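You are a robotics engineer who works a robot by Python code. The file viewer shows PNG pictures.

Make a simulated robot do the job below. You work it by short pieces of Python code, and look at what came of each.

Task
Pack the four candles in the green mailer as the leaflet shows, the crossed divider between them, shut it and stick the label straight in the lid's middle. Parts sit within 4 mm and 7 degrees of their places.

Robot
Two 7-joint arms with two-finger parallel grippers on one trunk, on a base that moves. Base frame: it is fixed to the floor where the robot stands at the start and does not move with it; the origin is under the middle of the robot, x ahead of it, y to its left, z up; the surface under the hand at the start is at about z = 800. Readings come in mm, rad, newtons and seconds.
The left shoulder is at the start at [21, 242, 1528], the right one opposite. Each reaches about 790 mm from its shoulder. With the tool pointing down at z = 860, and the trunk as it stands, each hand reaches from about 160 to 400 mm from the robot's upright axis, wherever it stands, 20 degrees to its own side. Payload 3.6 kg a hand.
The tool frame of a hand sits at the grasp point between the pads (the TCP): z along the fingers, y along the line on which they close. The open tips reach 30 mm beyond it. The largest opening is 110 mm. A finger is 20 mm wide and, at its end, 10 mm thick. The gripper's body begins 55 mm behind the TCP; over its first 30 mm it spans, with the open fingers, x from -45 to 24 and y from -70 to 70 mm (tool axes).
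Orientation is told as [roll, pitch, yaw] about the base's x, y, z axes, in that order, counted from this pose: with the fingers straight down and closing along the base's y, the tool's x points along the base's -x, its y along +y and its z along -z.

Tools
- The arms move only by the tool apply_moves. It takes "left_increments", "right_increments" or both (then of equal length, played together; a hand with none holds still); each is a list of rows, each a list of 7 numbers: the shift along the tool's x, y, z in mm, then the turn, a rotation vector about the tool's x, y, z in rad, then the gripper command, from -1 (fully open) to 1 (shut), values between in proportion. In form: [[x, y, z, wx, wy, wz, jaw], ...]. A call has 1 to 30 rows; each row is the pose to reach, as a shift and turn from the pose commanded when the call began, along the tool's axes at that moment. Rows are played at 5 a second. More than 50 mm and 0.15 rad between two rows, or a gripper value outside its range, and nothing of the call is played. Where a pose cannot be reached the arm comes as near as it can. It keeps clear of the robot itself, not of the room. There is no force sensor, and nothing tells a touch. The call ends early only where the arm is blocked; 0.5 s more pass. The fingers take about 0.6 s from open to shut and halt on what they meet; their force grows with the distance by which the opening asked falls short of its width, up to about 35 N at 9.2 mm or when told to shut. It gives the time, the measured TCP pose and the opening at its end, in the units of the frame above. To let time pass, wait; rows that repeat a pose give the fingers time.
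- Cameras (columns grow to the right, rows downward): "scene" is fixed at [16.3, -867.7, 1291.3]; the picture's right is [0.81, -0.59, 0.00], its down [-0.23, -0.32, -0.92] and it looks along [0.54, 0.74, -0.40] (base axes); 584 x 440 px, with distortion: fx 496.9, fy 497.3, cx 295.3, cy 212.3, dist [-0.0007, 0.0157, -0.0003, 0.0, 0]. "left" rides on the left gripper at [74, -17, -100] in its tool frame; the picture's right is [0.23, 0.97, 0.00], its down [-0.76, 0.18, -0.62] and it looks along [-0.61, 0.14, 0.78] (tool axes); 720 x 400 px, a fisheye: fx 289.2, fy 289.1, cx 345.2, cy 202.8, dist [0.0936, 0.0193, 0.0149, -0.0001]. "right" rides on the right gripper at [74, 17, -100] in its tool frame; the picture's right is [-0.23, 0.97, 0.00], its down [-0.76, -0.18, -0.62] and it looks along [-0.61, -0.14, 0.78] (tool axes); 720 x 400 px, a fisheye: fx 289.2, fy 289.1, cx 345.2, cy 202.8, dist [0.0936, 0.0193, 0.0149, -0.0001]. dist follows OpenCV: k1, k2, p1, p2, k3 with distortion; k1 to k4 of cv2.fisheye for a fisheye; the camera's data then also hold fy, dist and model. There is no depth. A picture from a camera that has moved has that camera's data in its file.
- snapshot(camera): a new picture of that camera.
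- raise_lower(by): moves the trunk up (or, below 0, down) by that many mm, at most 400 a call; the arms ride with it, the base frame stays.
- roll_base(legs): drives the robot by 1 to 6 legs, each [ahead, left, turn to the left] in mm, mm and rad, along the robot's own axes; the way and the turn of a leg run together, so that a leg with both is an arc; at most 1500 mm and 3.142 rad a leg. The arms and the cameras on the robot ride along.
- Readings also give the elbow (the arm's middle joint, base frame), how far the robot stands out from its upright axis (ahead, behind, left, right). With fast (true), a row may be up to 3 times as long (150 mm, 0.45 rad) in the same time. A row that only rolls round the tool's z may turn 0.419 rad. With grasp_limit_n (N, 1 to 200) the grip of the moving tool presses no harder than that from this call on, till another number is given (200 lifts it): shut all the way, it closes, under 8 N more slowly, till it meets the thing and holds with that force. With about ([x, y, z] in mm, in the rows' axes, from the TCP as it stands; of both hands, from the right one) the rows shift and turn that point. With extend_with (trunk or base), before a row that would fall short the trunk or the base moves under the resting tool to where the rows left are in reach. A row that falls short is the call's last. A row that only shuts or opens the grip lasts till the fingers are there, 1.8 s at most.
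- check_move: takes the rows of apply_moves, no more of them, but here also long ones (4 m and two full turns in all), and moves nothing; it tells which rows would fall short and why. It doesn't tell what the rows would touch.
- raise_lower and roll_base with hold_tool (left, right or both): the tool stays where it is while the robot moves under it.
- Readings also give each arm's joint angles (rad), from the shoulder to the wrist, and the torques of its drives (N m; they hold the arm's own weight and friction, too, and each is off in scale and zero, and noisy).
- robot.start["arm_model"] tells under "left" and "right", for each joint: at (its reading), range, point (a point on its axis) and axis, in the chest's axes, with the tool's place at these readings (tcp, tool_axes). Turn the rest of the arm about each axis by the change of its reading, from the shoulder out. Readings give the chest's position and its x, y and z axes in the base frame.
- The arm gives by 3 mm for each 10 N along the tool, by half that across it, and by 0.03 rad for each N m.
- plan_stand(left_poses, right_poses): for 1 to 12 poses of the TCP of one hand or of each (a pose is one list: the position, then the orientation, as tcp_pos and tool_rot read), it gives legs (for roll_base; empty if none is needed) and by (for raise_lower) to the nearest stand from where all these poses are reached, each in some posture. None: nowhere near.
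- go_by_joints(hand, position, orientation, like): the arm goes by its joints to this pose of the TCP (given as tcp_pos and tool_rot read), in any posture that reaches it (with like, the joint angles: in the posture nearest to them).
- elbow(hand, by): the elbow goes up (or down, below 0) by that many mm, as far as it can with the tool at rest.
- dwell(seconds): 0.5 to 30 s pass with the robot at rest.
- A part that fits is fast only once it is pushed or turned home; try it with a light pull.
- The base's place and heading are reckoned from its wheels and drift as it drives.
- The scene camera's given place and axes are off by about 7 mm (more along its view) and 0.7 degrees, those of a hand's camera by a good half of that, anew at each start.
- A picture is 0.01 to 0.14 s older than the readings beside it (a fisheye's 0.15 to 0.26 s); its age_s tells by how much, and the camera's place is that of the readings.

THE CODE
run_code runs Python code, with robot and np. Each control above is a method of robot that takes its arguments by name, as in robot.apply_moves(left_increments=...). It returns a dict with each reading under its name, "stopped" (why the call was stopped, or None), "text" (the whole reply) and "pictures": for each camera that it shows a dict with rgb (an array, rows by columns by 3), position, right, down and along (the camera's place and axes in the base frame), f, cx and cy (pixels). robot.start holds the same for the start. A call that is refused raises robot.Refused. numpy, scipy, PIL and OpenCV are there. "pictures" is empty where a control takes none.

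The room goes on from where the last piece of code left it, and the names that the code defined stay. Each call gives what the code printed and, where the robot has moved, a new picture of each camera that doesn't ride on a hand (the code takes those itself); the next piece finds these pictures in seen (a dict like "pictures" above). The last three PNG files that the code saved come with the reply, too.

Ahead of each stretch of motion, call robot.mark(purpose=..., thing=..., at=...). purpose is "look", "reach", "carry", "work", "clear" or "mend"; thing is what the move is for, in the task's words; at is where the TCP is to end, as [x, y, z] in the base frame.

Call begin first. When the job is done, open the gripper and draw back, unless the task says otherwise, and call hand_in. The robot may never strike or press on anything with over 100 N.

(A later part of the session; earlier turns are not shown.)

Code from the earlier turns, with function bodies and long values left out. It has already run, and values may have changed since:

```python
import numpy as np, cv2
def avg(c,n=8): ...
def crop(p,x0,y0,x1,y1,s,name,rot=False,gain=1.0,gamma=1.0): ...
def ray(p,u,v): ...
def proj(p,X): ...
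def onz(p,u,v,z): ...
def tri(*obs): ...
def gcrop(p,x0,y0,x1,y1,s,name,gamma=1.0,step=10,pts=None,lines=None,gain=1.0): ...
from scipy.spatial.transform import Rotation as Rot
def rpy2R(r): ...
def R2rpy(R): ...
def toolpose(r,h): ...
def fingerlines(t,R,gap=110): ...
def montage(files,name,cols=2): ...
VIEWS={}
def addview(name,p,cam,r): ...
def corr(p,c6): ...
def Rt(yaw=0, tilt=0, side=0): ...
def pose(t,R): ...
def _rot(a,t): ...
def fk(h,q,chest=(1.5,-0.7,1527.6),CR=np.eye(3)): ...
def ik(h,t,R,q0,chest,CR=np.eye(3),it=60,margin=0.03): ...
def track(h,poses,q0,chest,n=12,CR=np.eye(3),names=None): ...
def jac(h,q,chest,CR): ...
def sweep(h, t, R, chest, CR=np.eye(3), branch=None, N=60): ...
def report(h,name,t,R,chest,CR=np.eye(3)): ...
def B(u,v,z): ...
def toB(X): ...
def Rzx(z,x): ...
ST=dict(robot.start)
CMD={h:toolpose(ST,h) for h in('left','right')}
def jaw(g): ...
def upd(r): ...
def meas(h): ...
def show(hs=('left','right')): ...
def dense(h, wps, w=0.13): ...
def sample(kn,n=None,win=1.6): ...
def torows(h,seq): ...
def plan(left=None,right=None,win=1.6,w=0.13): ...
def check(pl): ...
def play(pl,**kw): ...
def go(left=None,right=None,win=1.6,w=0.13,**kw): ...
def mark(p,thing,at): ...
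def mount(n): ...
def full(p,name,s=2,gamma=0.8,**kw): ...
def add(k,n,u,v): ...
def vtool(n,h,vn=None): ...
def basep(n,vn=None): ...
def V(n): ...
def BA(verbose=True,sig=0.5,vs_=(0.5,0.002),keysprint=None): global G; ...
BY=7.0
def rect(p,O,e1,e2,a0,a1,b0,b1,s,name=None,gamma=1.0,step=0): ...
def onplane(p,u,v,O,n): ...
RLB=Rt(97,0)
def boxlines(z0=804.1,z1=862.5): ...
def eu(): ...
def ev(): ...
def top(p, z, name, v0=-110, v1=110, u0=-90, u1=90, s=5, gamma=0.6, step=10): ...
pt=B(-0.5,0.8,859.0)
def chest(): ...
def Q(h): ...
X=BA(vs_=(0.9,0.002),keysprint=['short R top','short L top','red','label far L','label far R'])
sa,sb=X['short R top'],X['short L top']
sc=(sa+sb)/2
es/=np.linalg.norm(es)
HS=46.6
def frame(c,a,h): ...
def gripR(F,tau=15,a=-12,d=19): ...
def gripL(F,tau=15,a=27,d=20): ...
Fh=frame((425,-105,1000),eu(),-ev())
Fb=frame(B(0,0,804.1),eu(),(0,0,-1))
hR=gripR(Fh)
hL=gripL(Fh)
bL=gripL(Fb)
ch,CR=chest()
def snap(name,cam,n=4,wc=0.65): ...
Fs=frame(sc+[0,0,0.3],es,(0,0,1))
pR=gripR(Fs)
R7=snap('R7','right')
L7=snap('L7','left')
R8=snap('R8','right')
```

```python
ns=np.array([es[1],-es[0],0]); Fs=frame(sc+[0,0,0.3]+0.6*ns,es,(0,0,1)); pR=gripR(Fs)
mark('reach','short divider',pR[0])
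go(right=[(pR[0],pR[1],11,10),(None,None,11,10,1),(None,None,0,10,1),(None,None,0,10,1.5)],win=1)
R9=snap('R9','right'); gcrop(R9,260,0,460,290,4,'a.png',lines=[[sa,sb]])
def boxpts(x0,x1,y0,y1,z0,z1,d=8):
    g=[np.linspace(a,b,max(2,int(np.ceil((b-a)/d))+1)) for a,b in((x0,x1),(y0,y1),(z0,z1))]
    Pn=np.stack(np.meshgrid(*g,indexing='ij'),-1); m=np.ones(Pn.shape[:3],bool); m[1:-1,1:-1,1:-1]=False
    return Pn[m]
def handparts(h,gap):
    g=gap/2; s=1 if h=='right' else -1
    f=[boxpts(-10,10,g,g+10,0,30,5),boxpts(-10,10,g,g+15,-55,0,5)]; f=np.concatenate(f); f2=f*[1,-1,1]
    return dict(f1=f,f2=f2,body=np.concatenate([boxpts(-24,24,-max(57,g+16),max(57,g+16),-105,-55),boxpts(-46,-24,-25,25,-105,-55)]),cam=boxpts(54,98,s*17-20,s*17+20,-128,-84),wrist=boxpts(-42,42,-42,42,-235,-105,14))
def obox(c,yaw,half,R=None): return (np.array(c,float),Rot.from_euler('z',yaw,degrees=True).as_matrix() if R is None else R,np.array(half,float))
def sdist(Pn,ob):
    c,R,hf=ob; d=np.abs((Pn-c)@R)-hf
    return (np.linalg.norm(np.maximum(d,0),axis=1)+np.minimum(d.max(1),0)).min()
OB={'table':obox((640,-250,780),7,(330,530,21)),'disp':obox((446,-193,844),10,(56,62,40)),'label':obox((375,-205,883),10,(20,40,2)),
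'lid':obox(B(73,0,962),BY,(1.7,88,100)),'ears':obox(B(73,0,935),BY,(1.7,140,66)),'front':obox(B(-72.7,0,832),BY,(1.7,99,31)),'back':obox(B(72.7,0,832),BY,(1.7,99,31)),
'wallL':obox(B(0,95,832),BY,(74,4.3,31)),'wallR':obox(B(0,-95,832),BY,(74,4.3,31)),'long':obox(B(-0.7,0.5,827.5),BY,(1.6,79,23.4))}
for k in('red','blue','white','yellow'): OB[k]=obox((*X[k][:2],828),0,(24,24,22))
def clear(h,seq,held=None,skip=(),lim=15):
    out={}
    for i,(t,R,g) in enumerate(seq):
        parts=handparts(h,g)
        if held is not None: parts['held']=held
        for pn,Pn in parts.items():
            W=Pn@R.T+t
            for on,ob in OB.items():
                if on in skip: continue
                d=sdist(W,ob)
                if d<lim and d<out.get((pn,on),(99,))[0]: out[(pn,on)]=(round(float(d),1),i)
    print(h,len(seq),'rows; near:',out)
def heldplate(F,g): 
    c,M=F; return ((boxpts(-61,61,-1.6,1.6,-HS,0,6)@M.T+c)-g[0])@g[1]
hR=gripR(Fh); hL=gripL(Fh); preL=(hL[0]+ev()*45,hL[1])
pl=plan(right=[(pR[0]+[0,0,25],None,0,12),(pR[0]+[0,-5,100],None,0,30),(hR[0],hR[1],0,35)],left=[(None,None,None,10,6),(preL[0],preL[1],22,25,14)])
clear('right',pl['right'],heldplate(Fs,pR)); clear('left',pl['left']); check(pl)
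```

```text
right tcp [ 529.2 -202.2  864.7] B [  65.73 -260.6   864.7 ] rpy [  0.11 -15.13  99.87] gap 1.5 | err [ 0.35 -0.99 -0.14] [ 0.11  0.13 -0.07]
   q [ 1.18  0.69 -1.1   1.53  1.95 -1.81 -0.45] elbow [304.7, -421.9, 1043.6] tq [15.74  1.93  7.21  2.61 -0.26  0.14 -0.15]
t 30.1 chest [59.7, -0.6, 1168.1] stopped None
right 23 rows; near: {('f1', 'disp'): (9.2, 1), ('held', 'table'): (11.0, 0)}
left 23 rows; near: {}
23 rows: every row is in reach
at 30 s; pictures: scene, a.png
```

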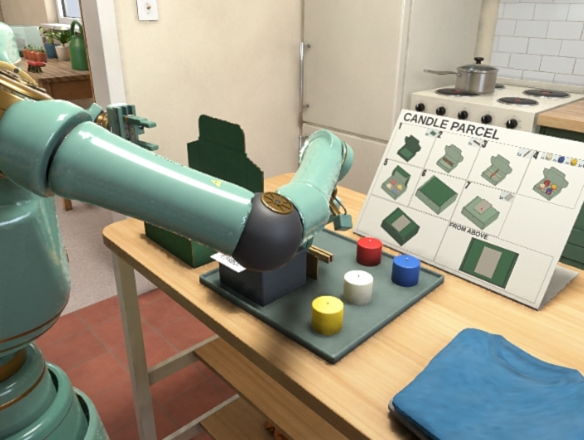

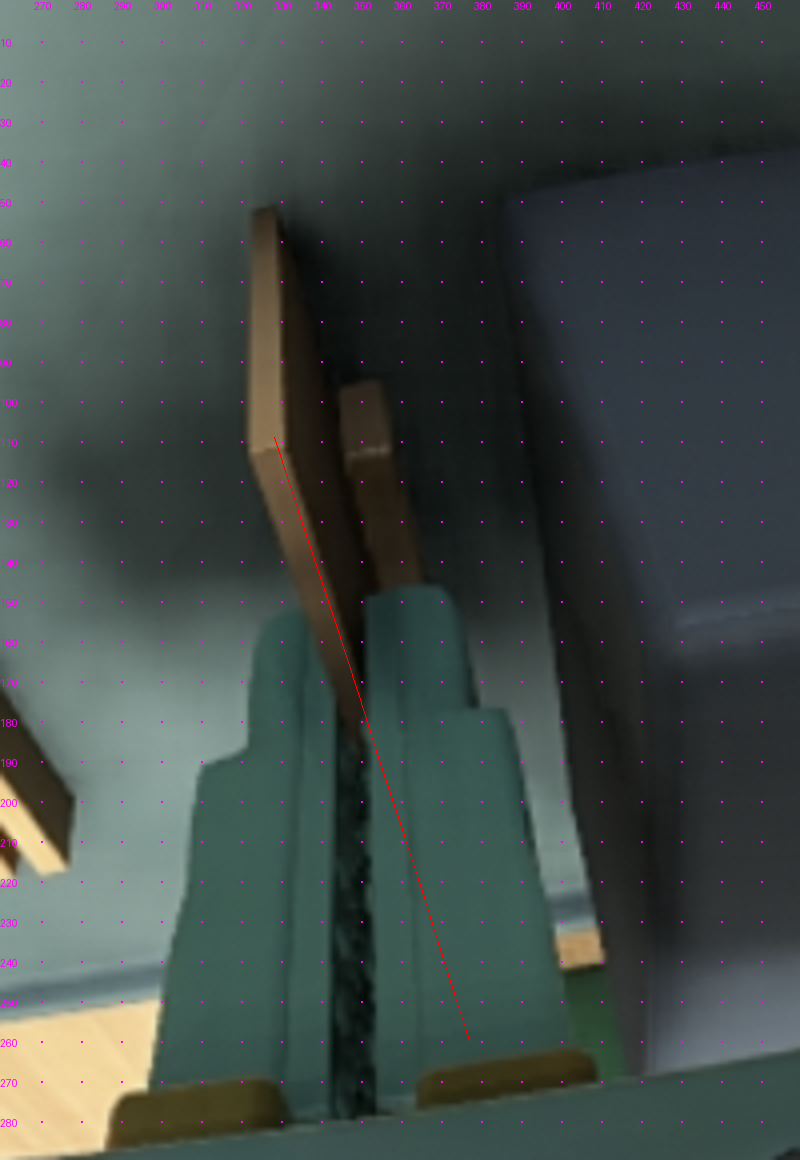

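```python
mark('carry','short divider (turn it over by a hand-over)',hR[0])
play(pl); show()
R10=snap('R10','right'); L10=snap('L10','left')
def plateline(F):
    c,M=F; return [c+M@np.array(q) for q in[(-61,0,0),(-5,0,0),(-2,0,-5),(-2,0,-23.5),(2,0,-23.5),(2,0,-5),(5,0,0),(61,0,0),(61,0,-HS),(-61,0,-HS),(-61,0,0)]]
full(R10,'a.png',lines=[plateline(Fh)]); full(L10,'b.png',lines=[plateline(Fh)])
```

```text
left tcp [ 431.9   -4.9 1000. ] B [  -6.8   -52.92 1000.  ] rpy [-90.01   0.29  22.17] gap 22.6 | err [ 0.07 -2.07  0.  ] [-0.12  0.26  0.17]
   q [ 0.32  0.32 -0.48  2.16  1.46 -0.84  1.12] elbow [152.5, 329.7, 871.1] tq [ 6.44 -0.34  3.26  5.81  0.42  0.81  0.  ]
right tcp [ 406.4 -118.  1000.1] B [ -45.89 -162.07 1000.1 ] rpy [90.07  0.   -7.96] gap 1.5 | err [-0.2  -0.69  0.1 ] [ 0.07 -0.01  0.04]
   q [ 0.45  0.97 -0.6   2.1   2.6  -0.78  0.36] elbow [155.8, -488.5, 987.5] tq [ 8.9   6.19  5.88  4.68  0.6   0.09 -0.11]
t 35.3 chest [60.0, -0.8, 1168.2] stopped None
at 35 s; pictures: scene, a.png, b.png
```

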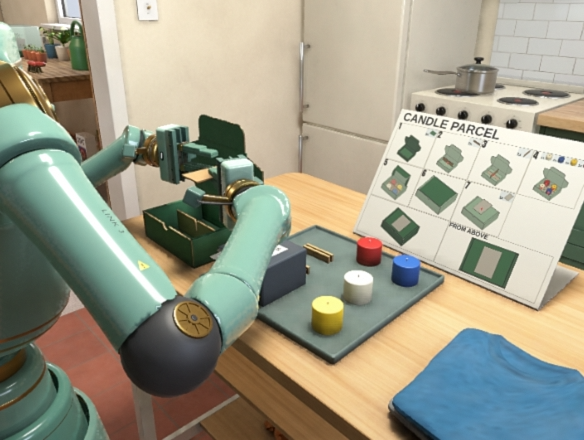

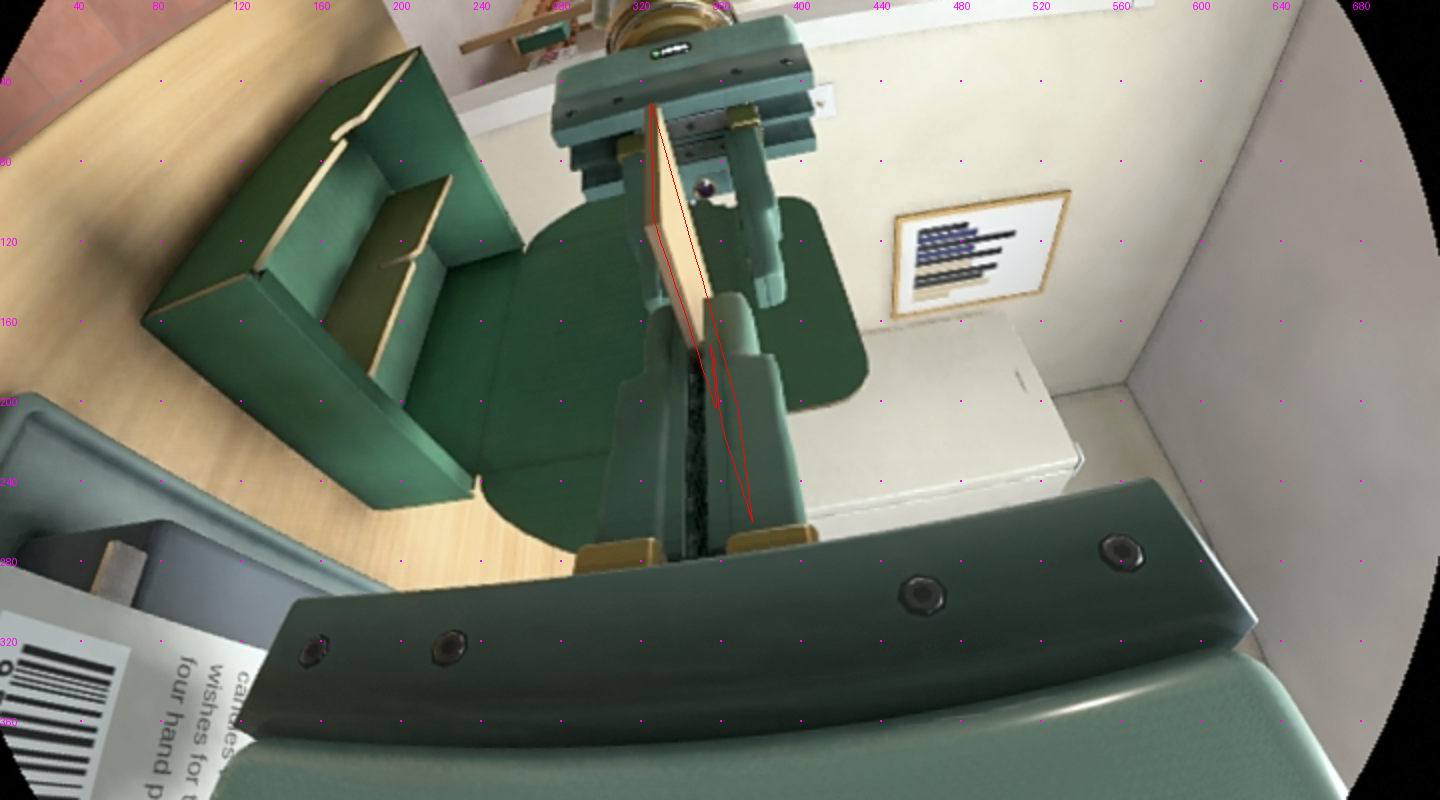

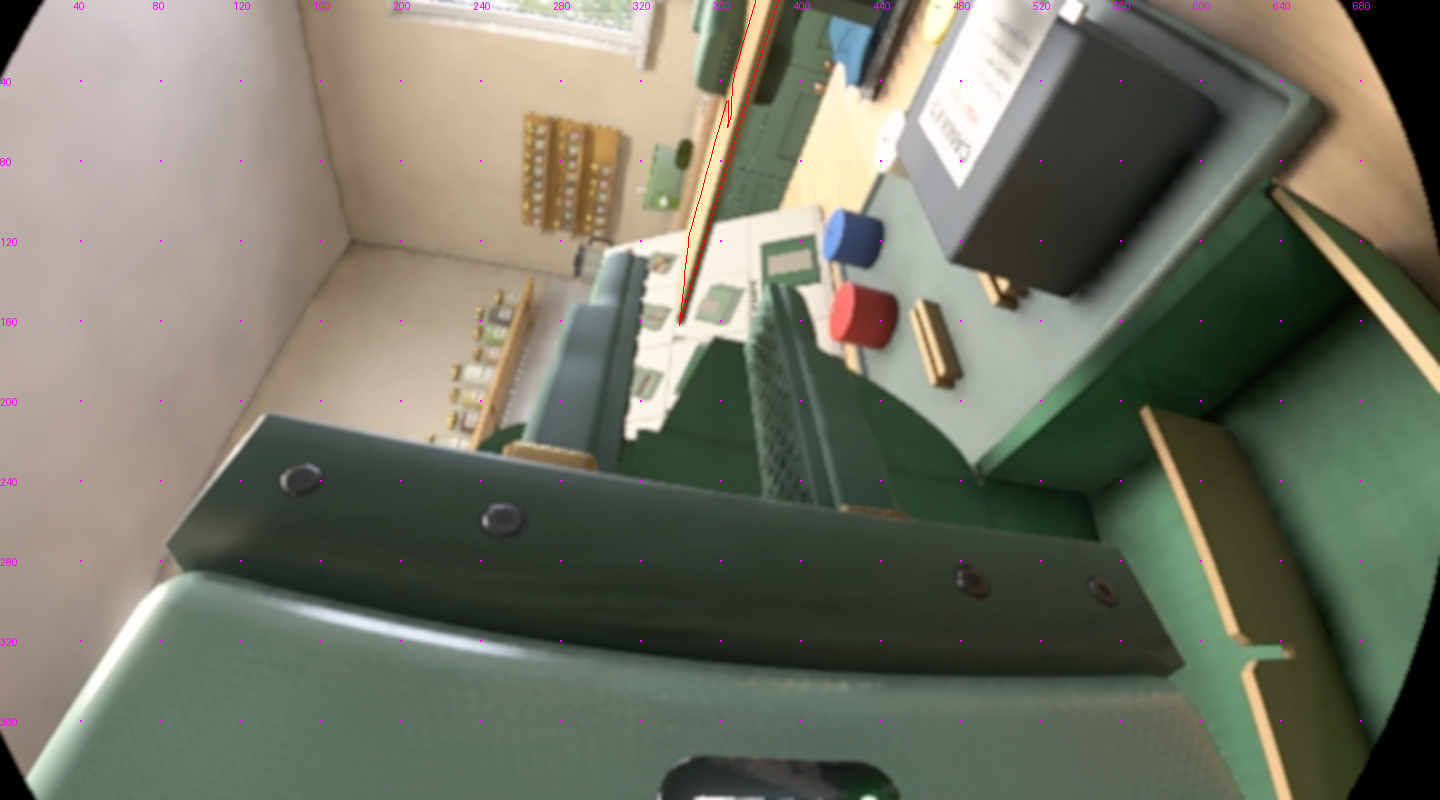

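```python
mark('reach','short divider (hand-over)',hL[0])
go(left=[(hL[0],hL[1],22,14),(None,None,22,10,0.7),(None,None,0,10,1.5),(None,None,0,10,1.5)],win=1)
show(['right'])
R11=snap('R11','right'); L11=snap('L11','left')
gcrop(R11,260,0,460,290,4,'a.png',lines=[plateline(Fh)]); gcrop(L11,260,0,460,290,4,'b.png',lines=[plateline(Fh)])
```

```text
left tcp [438.1 -47.4 999.8] B [ -5.83 -95.85 999.8 ] rpy [-89.95   0.17  22.29] gap 1.7 | err [ 0.78  0.09 -0.2 ] [-0.02  0.18  0.29]
   q [ 0.36  0.2  -0.56  2.1   1.31 -0.85  1.18] elbow [163.4, 284.8, 868.4] tq [ 7.   -2.93  2.03  6.7   0.81  0.99  0.07]
t 38.1 chest [59.9, -0.7, 1168.2] stopped None
right tcp [ 405.9 -117.8 1000.4] B [ -46.36 -161.81 1000.4 ] rpy [90.01  0.06 -7.85] gap 1.5 | err [-0.7  -0.49  0.4 ] [0.02 0.06 0.15]
   q [ 0.45  0.97 -0.6   2.1   2.61 -0.78  0.36] elbow [155.8, -489.5, 988.6] tq [ 8.4   6.52  6.11  3.63  0.46  0.34 -0.06]
t 38.1 chest [59.9, -0.7, 1168.2] stopped None
at 38 s; pictures: scene, a.png, b.png
```

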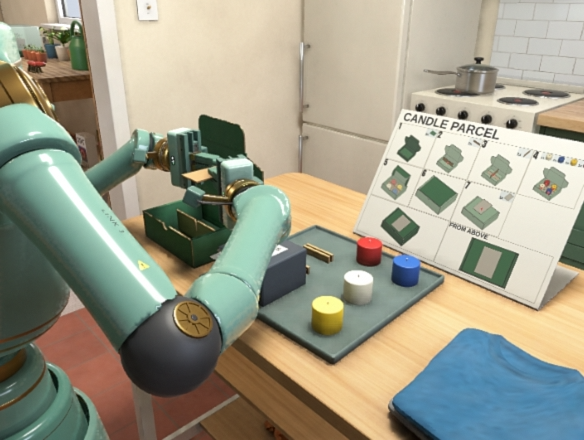

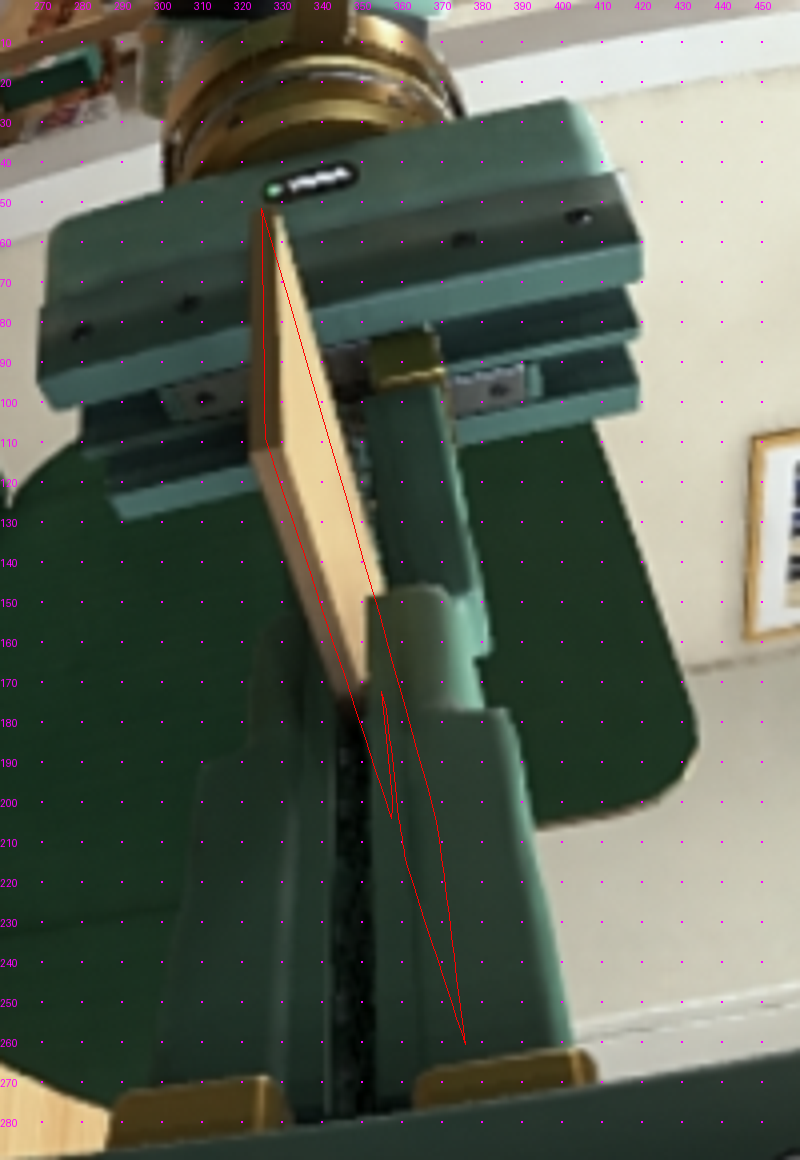

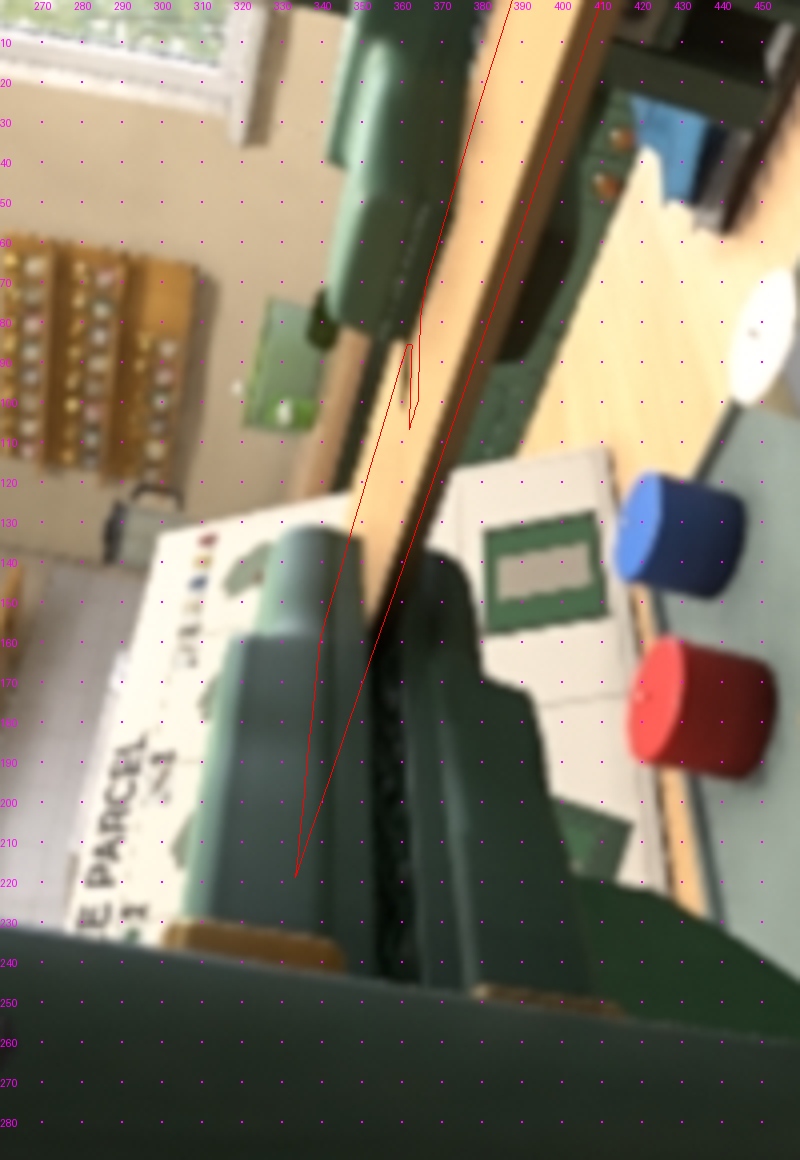

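```python
Fb=frame(B(-1.0,0.6,804.1),eu(),(0,0,-1)); bL=gripL(Fb)
pr=plan(right=[(None,None,30,10,1.5),(hR[0]-ev()*45,hR[1],60,20)],win=1)
mark('clear','short divider (hand-over)',hR[0]-ev()*45)
play(pr); show(['right'])
hovL=bL[0]+[0,0,55]
pl=plan(left=[(bL[0]+[-12,-10,105],bL[1],0,35),(hovL,bL[1],0,20)])
HPL=heldplate(Fh,hL)
clear('left',pl['left'],HPL); check(pl)
```

```text
right tcp [ 412.  -162.7 1001.2] B [ -45.78 -207.11 1001.2 ] rpy [90.01  0.17 -7.85] gap 59.7 | err [-0.08 -0.72  1.2 ] [0.04 0.17 0.15]
   q [ 0.29  0.93 -0.33  2.04  2.65 -1.02  0.47] elbow [132.1, -485.2, 977.2] tq [ 8.75  6.68  5.34  4.27  0.61  0.23 -0.11]
t 39.8 chest [60.2, -0.7, 1167.7] stopped None
left 17 rows; near: {('held', 'lid'): (11.3, 16), ('held', 'ears'): (11.3, 16), ('held', 'front'): (7.7, 15), ('held', 'back'): (11.0, 16), ('held', 'long'): (8.3, 16)}
17 rows: every row is in reach
at 40 s; pictures: scene
```

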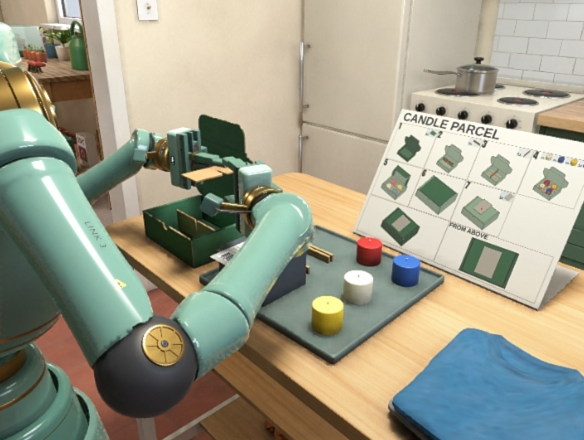

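```python
R12=snap('R12','right'); gcrop(R12,260,0,460,220,5,'c.png',lines=[plateline(Fh)])
mark('carry','short divider',hovL)
play(pl); show(['left'])
R13=snap('R13','right',8); L13=snap('L13','left',8)
Fhov=frame(B(-1.0,0.6,859.1),eu(),(0,0,-1))
def longline(u=-1.0,v=0.6):
    return [B(u,v+a,850.8+h) for a,h in[(-79,0),(-5,0),(-2,-5),(-2,-23.5),(2,-23.5),(2,-5),(5,0),(79,0),(79,-HS),(-79,-HS),(-79,0)]]
gcrop(R13,100,0,340,220,5,'a.png',gamma=0.6,lines=[plateline(Fhov),longline()]); gcrop(L13,240,0,480,220,5,'b.png',gamma=0.6,lines=[plateline(Fhov),longline()])
```

```text
left tcp [450.8  50.6 915.5] B [ 18.72  -0.13 915.5 ] rpy [  0.06 -14.84   6.99] gap 1.7 | err [ 0.57 -0.67  0.82] [0.04 0.17 0.  ]
   q [ 1.24  0.34 -1.25  1.96  1.79 -2.36  2.41] elbow [352.2, 321.7, 1027.7] tq [11.58 -1.67  6.96  2.5  -0.31 -0.01 -0.04]
t 43.6 chest [60.2, -0.7, 1167.6] stopped None
at 44 s; pictures: scene, c.png, a.png, b.png
```

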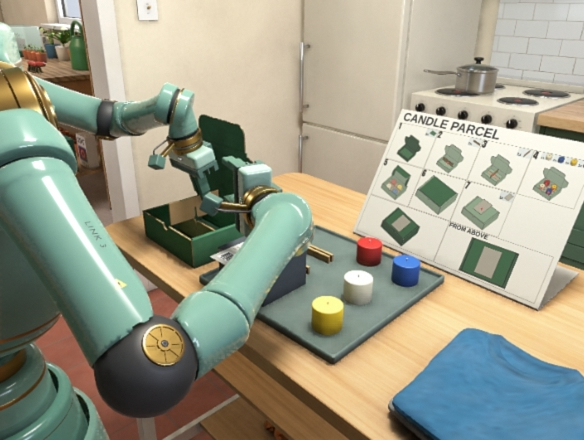

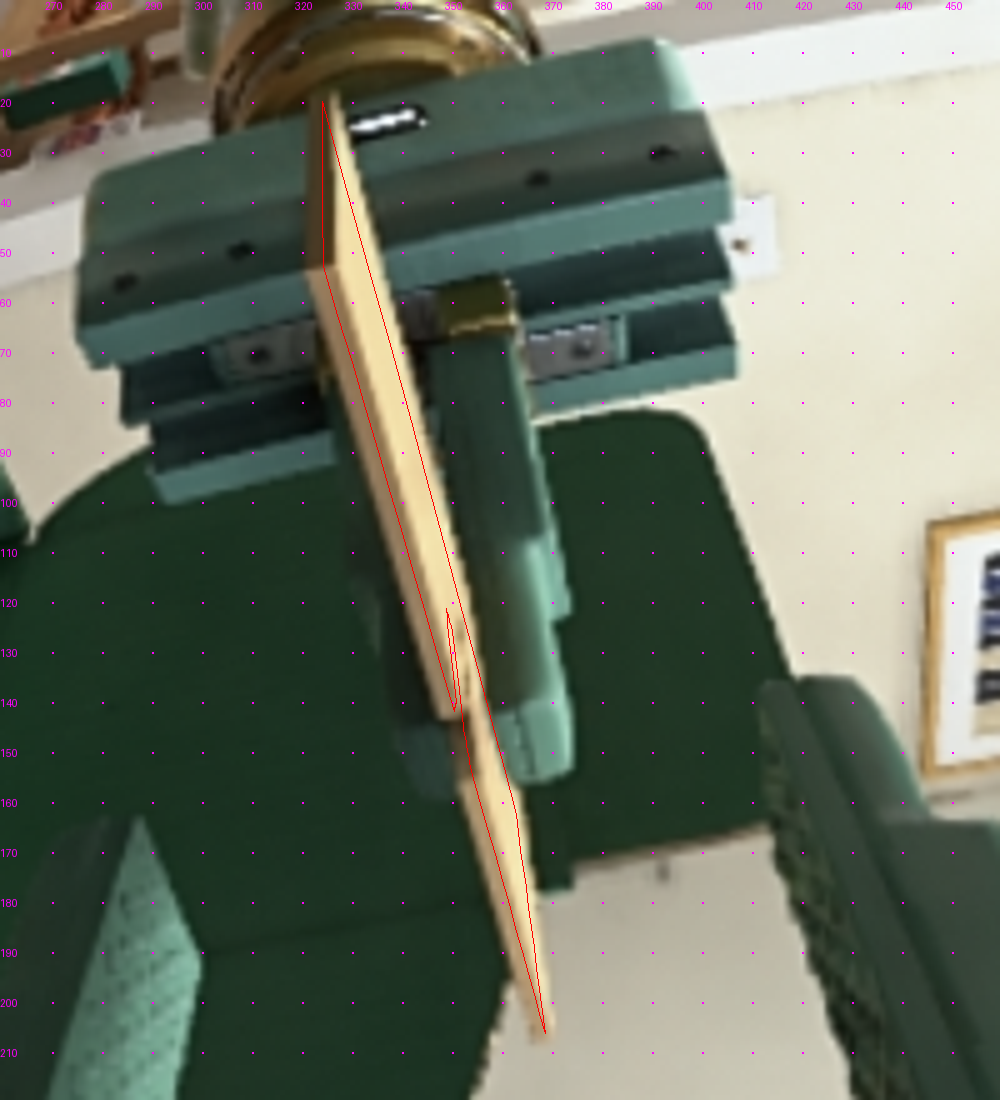

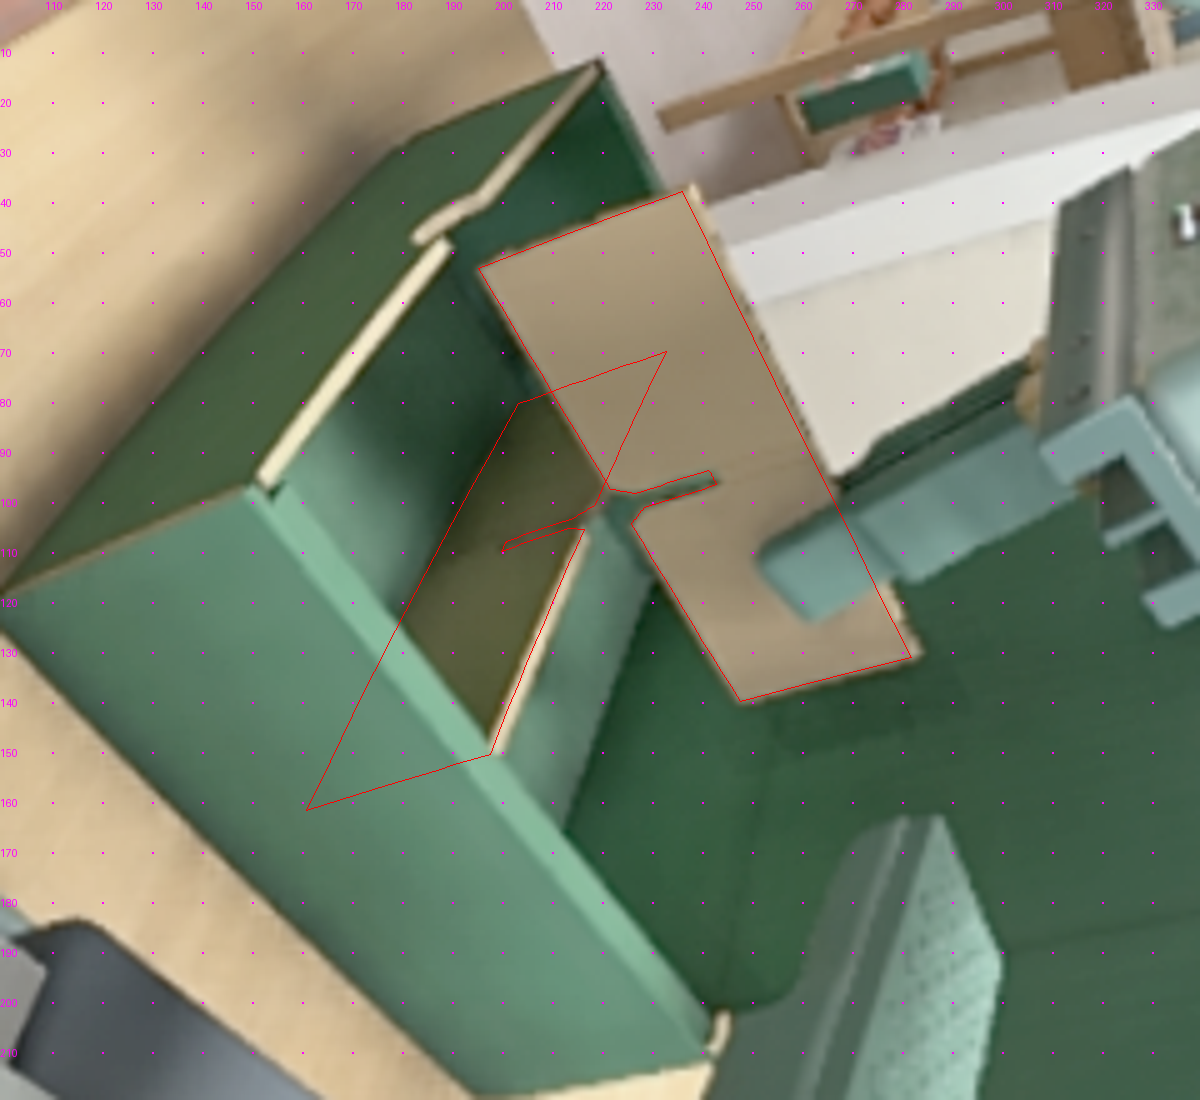

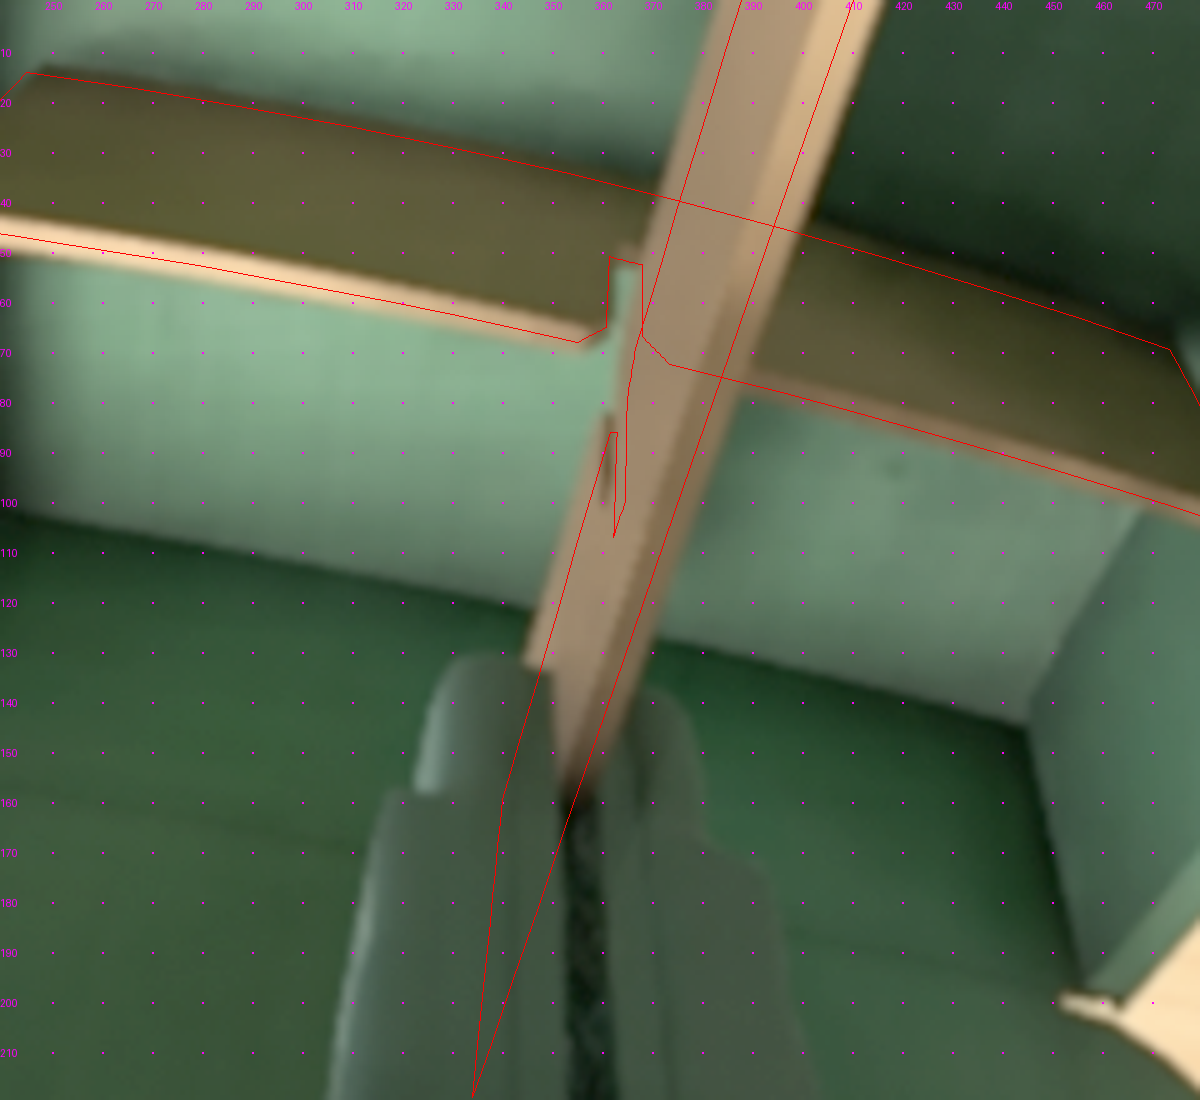

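```python
Fb=frame(B(-1.0,0.9,804.1),eu(),(0,0,-1)); bL=gripL(Fb)
mark('work','short divider (slot into the long one)',bL[0])
go(left=[(bL[0]+[0,0,38],bL[1],0,5),(bL[0]+[0,0,3],bL[1],0,8)],win=1)
R14=snap('R14','right',6); L14=snap('L14','left',6)
Fhov=frame(B(-1.0,0.9,807.1),eu(),(0,0,-1))
gcrop(R14,100,0,340,220,5,'a.png',gamma=0.6,lines=[plateline(Fhov),longline()]); gcrop(L14,240,0,480,220,5,'b.png',gamma=0.6,lines=[plateline(Fhov),longline()])
```

```text
left tcp [451.8  50.5 863.7] B [ 19.7   -0.35 863.7 ] rpy [ -0.06 -14.84   6.99] gap 1.7 | err [ 1.61 -1.07  1.02] [-0.07  0.15 -0.02]
   q [ 1.09  0.34 -1.24  1.9   1.56 -2.27  2.27] elbow [324.0, 320.4, 986.0] tq [10.92 -1.88  6.12  3.23 -0.34  0.01  0.04]
t 45.6 chest [60.0, -0.7, 1168.2] stopped None
at 46 s; pictures: scene, a.png, b.png
```

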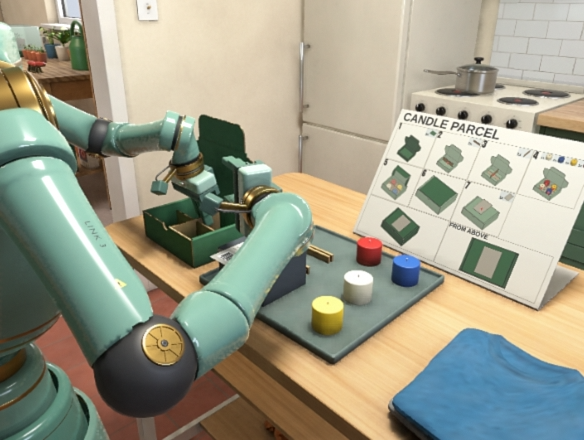

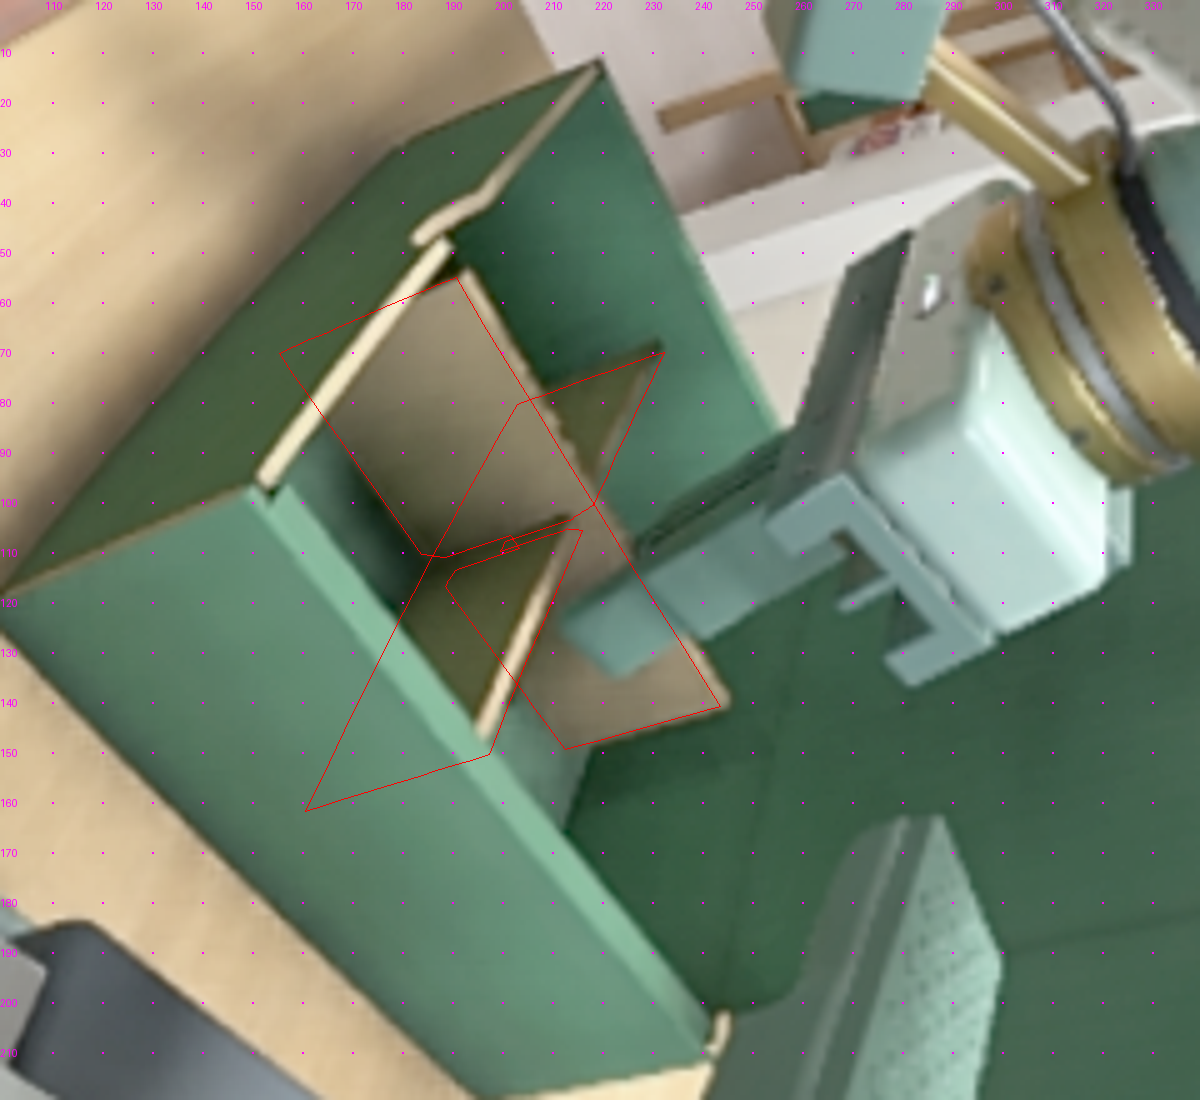

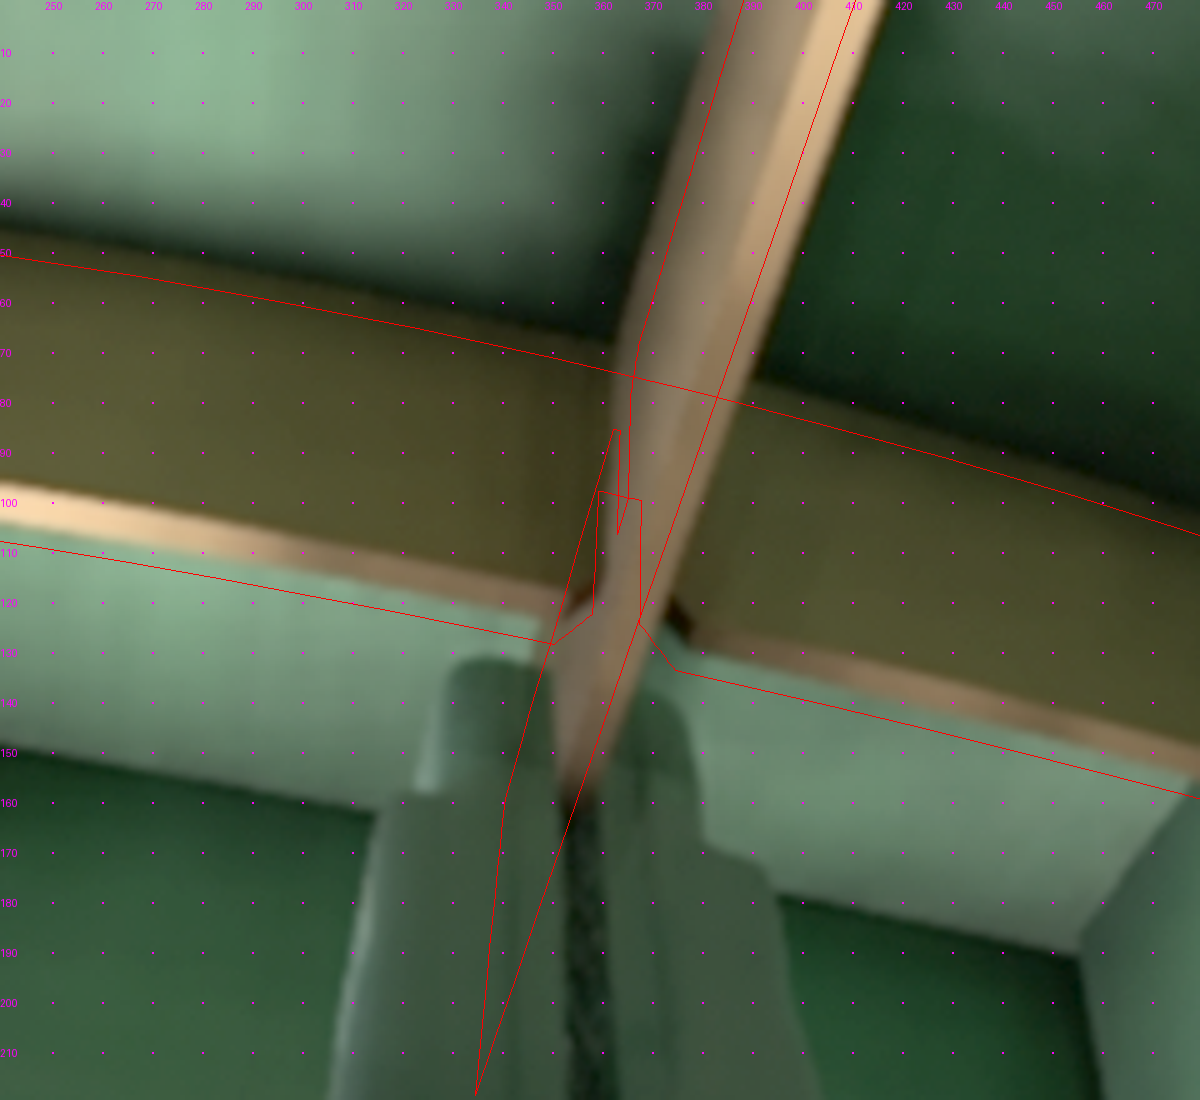

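```python
top(L13,804.1,'t/1.png',s=5,u0=-50,u1=85,v0=-100,v1=100); top(L14,804.1,'t/2.png',s=5,u0=-50,u1=85,v0=-100,v1=100)
montage(['t/1.png','t/2.png'],'a.png',1)
top(L13,850.8,'t/1.png',s=6,u0=-30,u1=30,v0=-100,v1=100,step=5); top(L14,850.8,'t/2.png',s=6,u0=-30,u1=30,v0=-100,v1=100,step=5)
montage(['t/1.png','t/2.png'],'b.png',1)
rect(R13,B(0,-0.7,0),eu(),np.array([0,0,-1.]),-75,75,-915,-795,6,'t/1.png',0.6,5); rect(R14,B(0,-0.7,0),eu(),np.array([0,0,-1.]),-75,75,-915,-795,6,'t/2.png',0.6,5)
montage(['t/1.png','t/2.png'],'c.png',1)
```

```text
at 46 s; pictures: 1.png, 2.png, c.png
```

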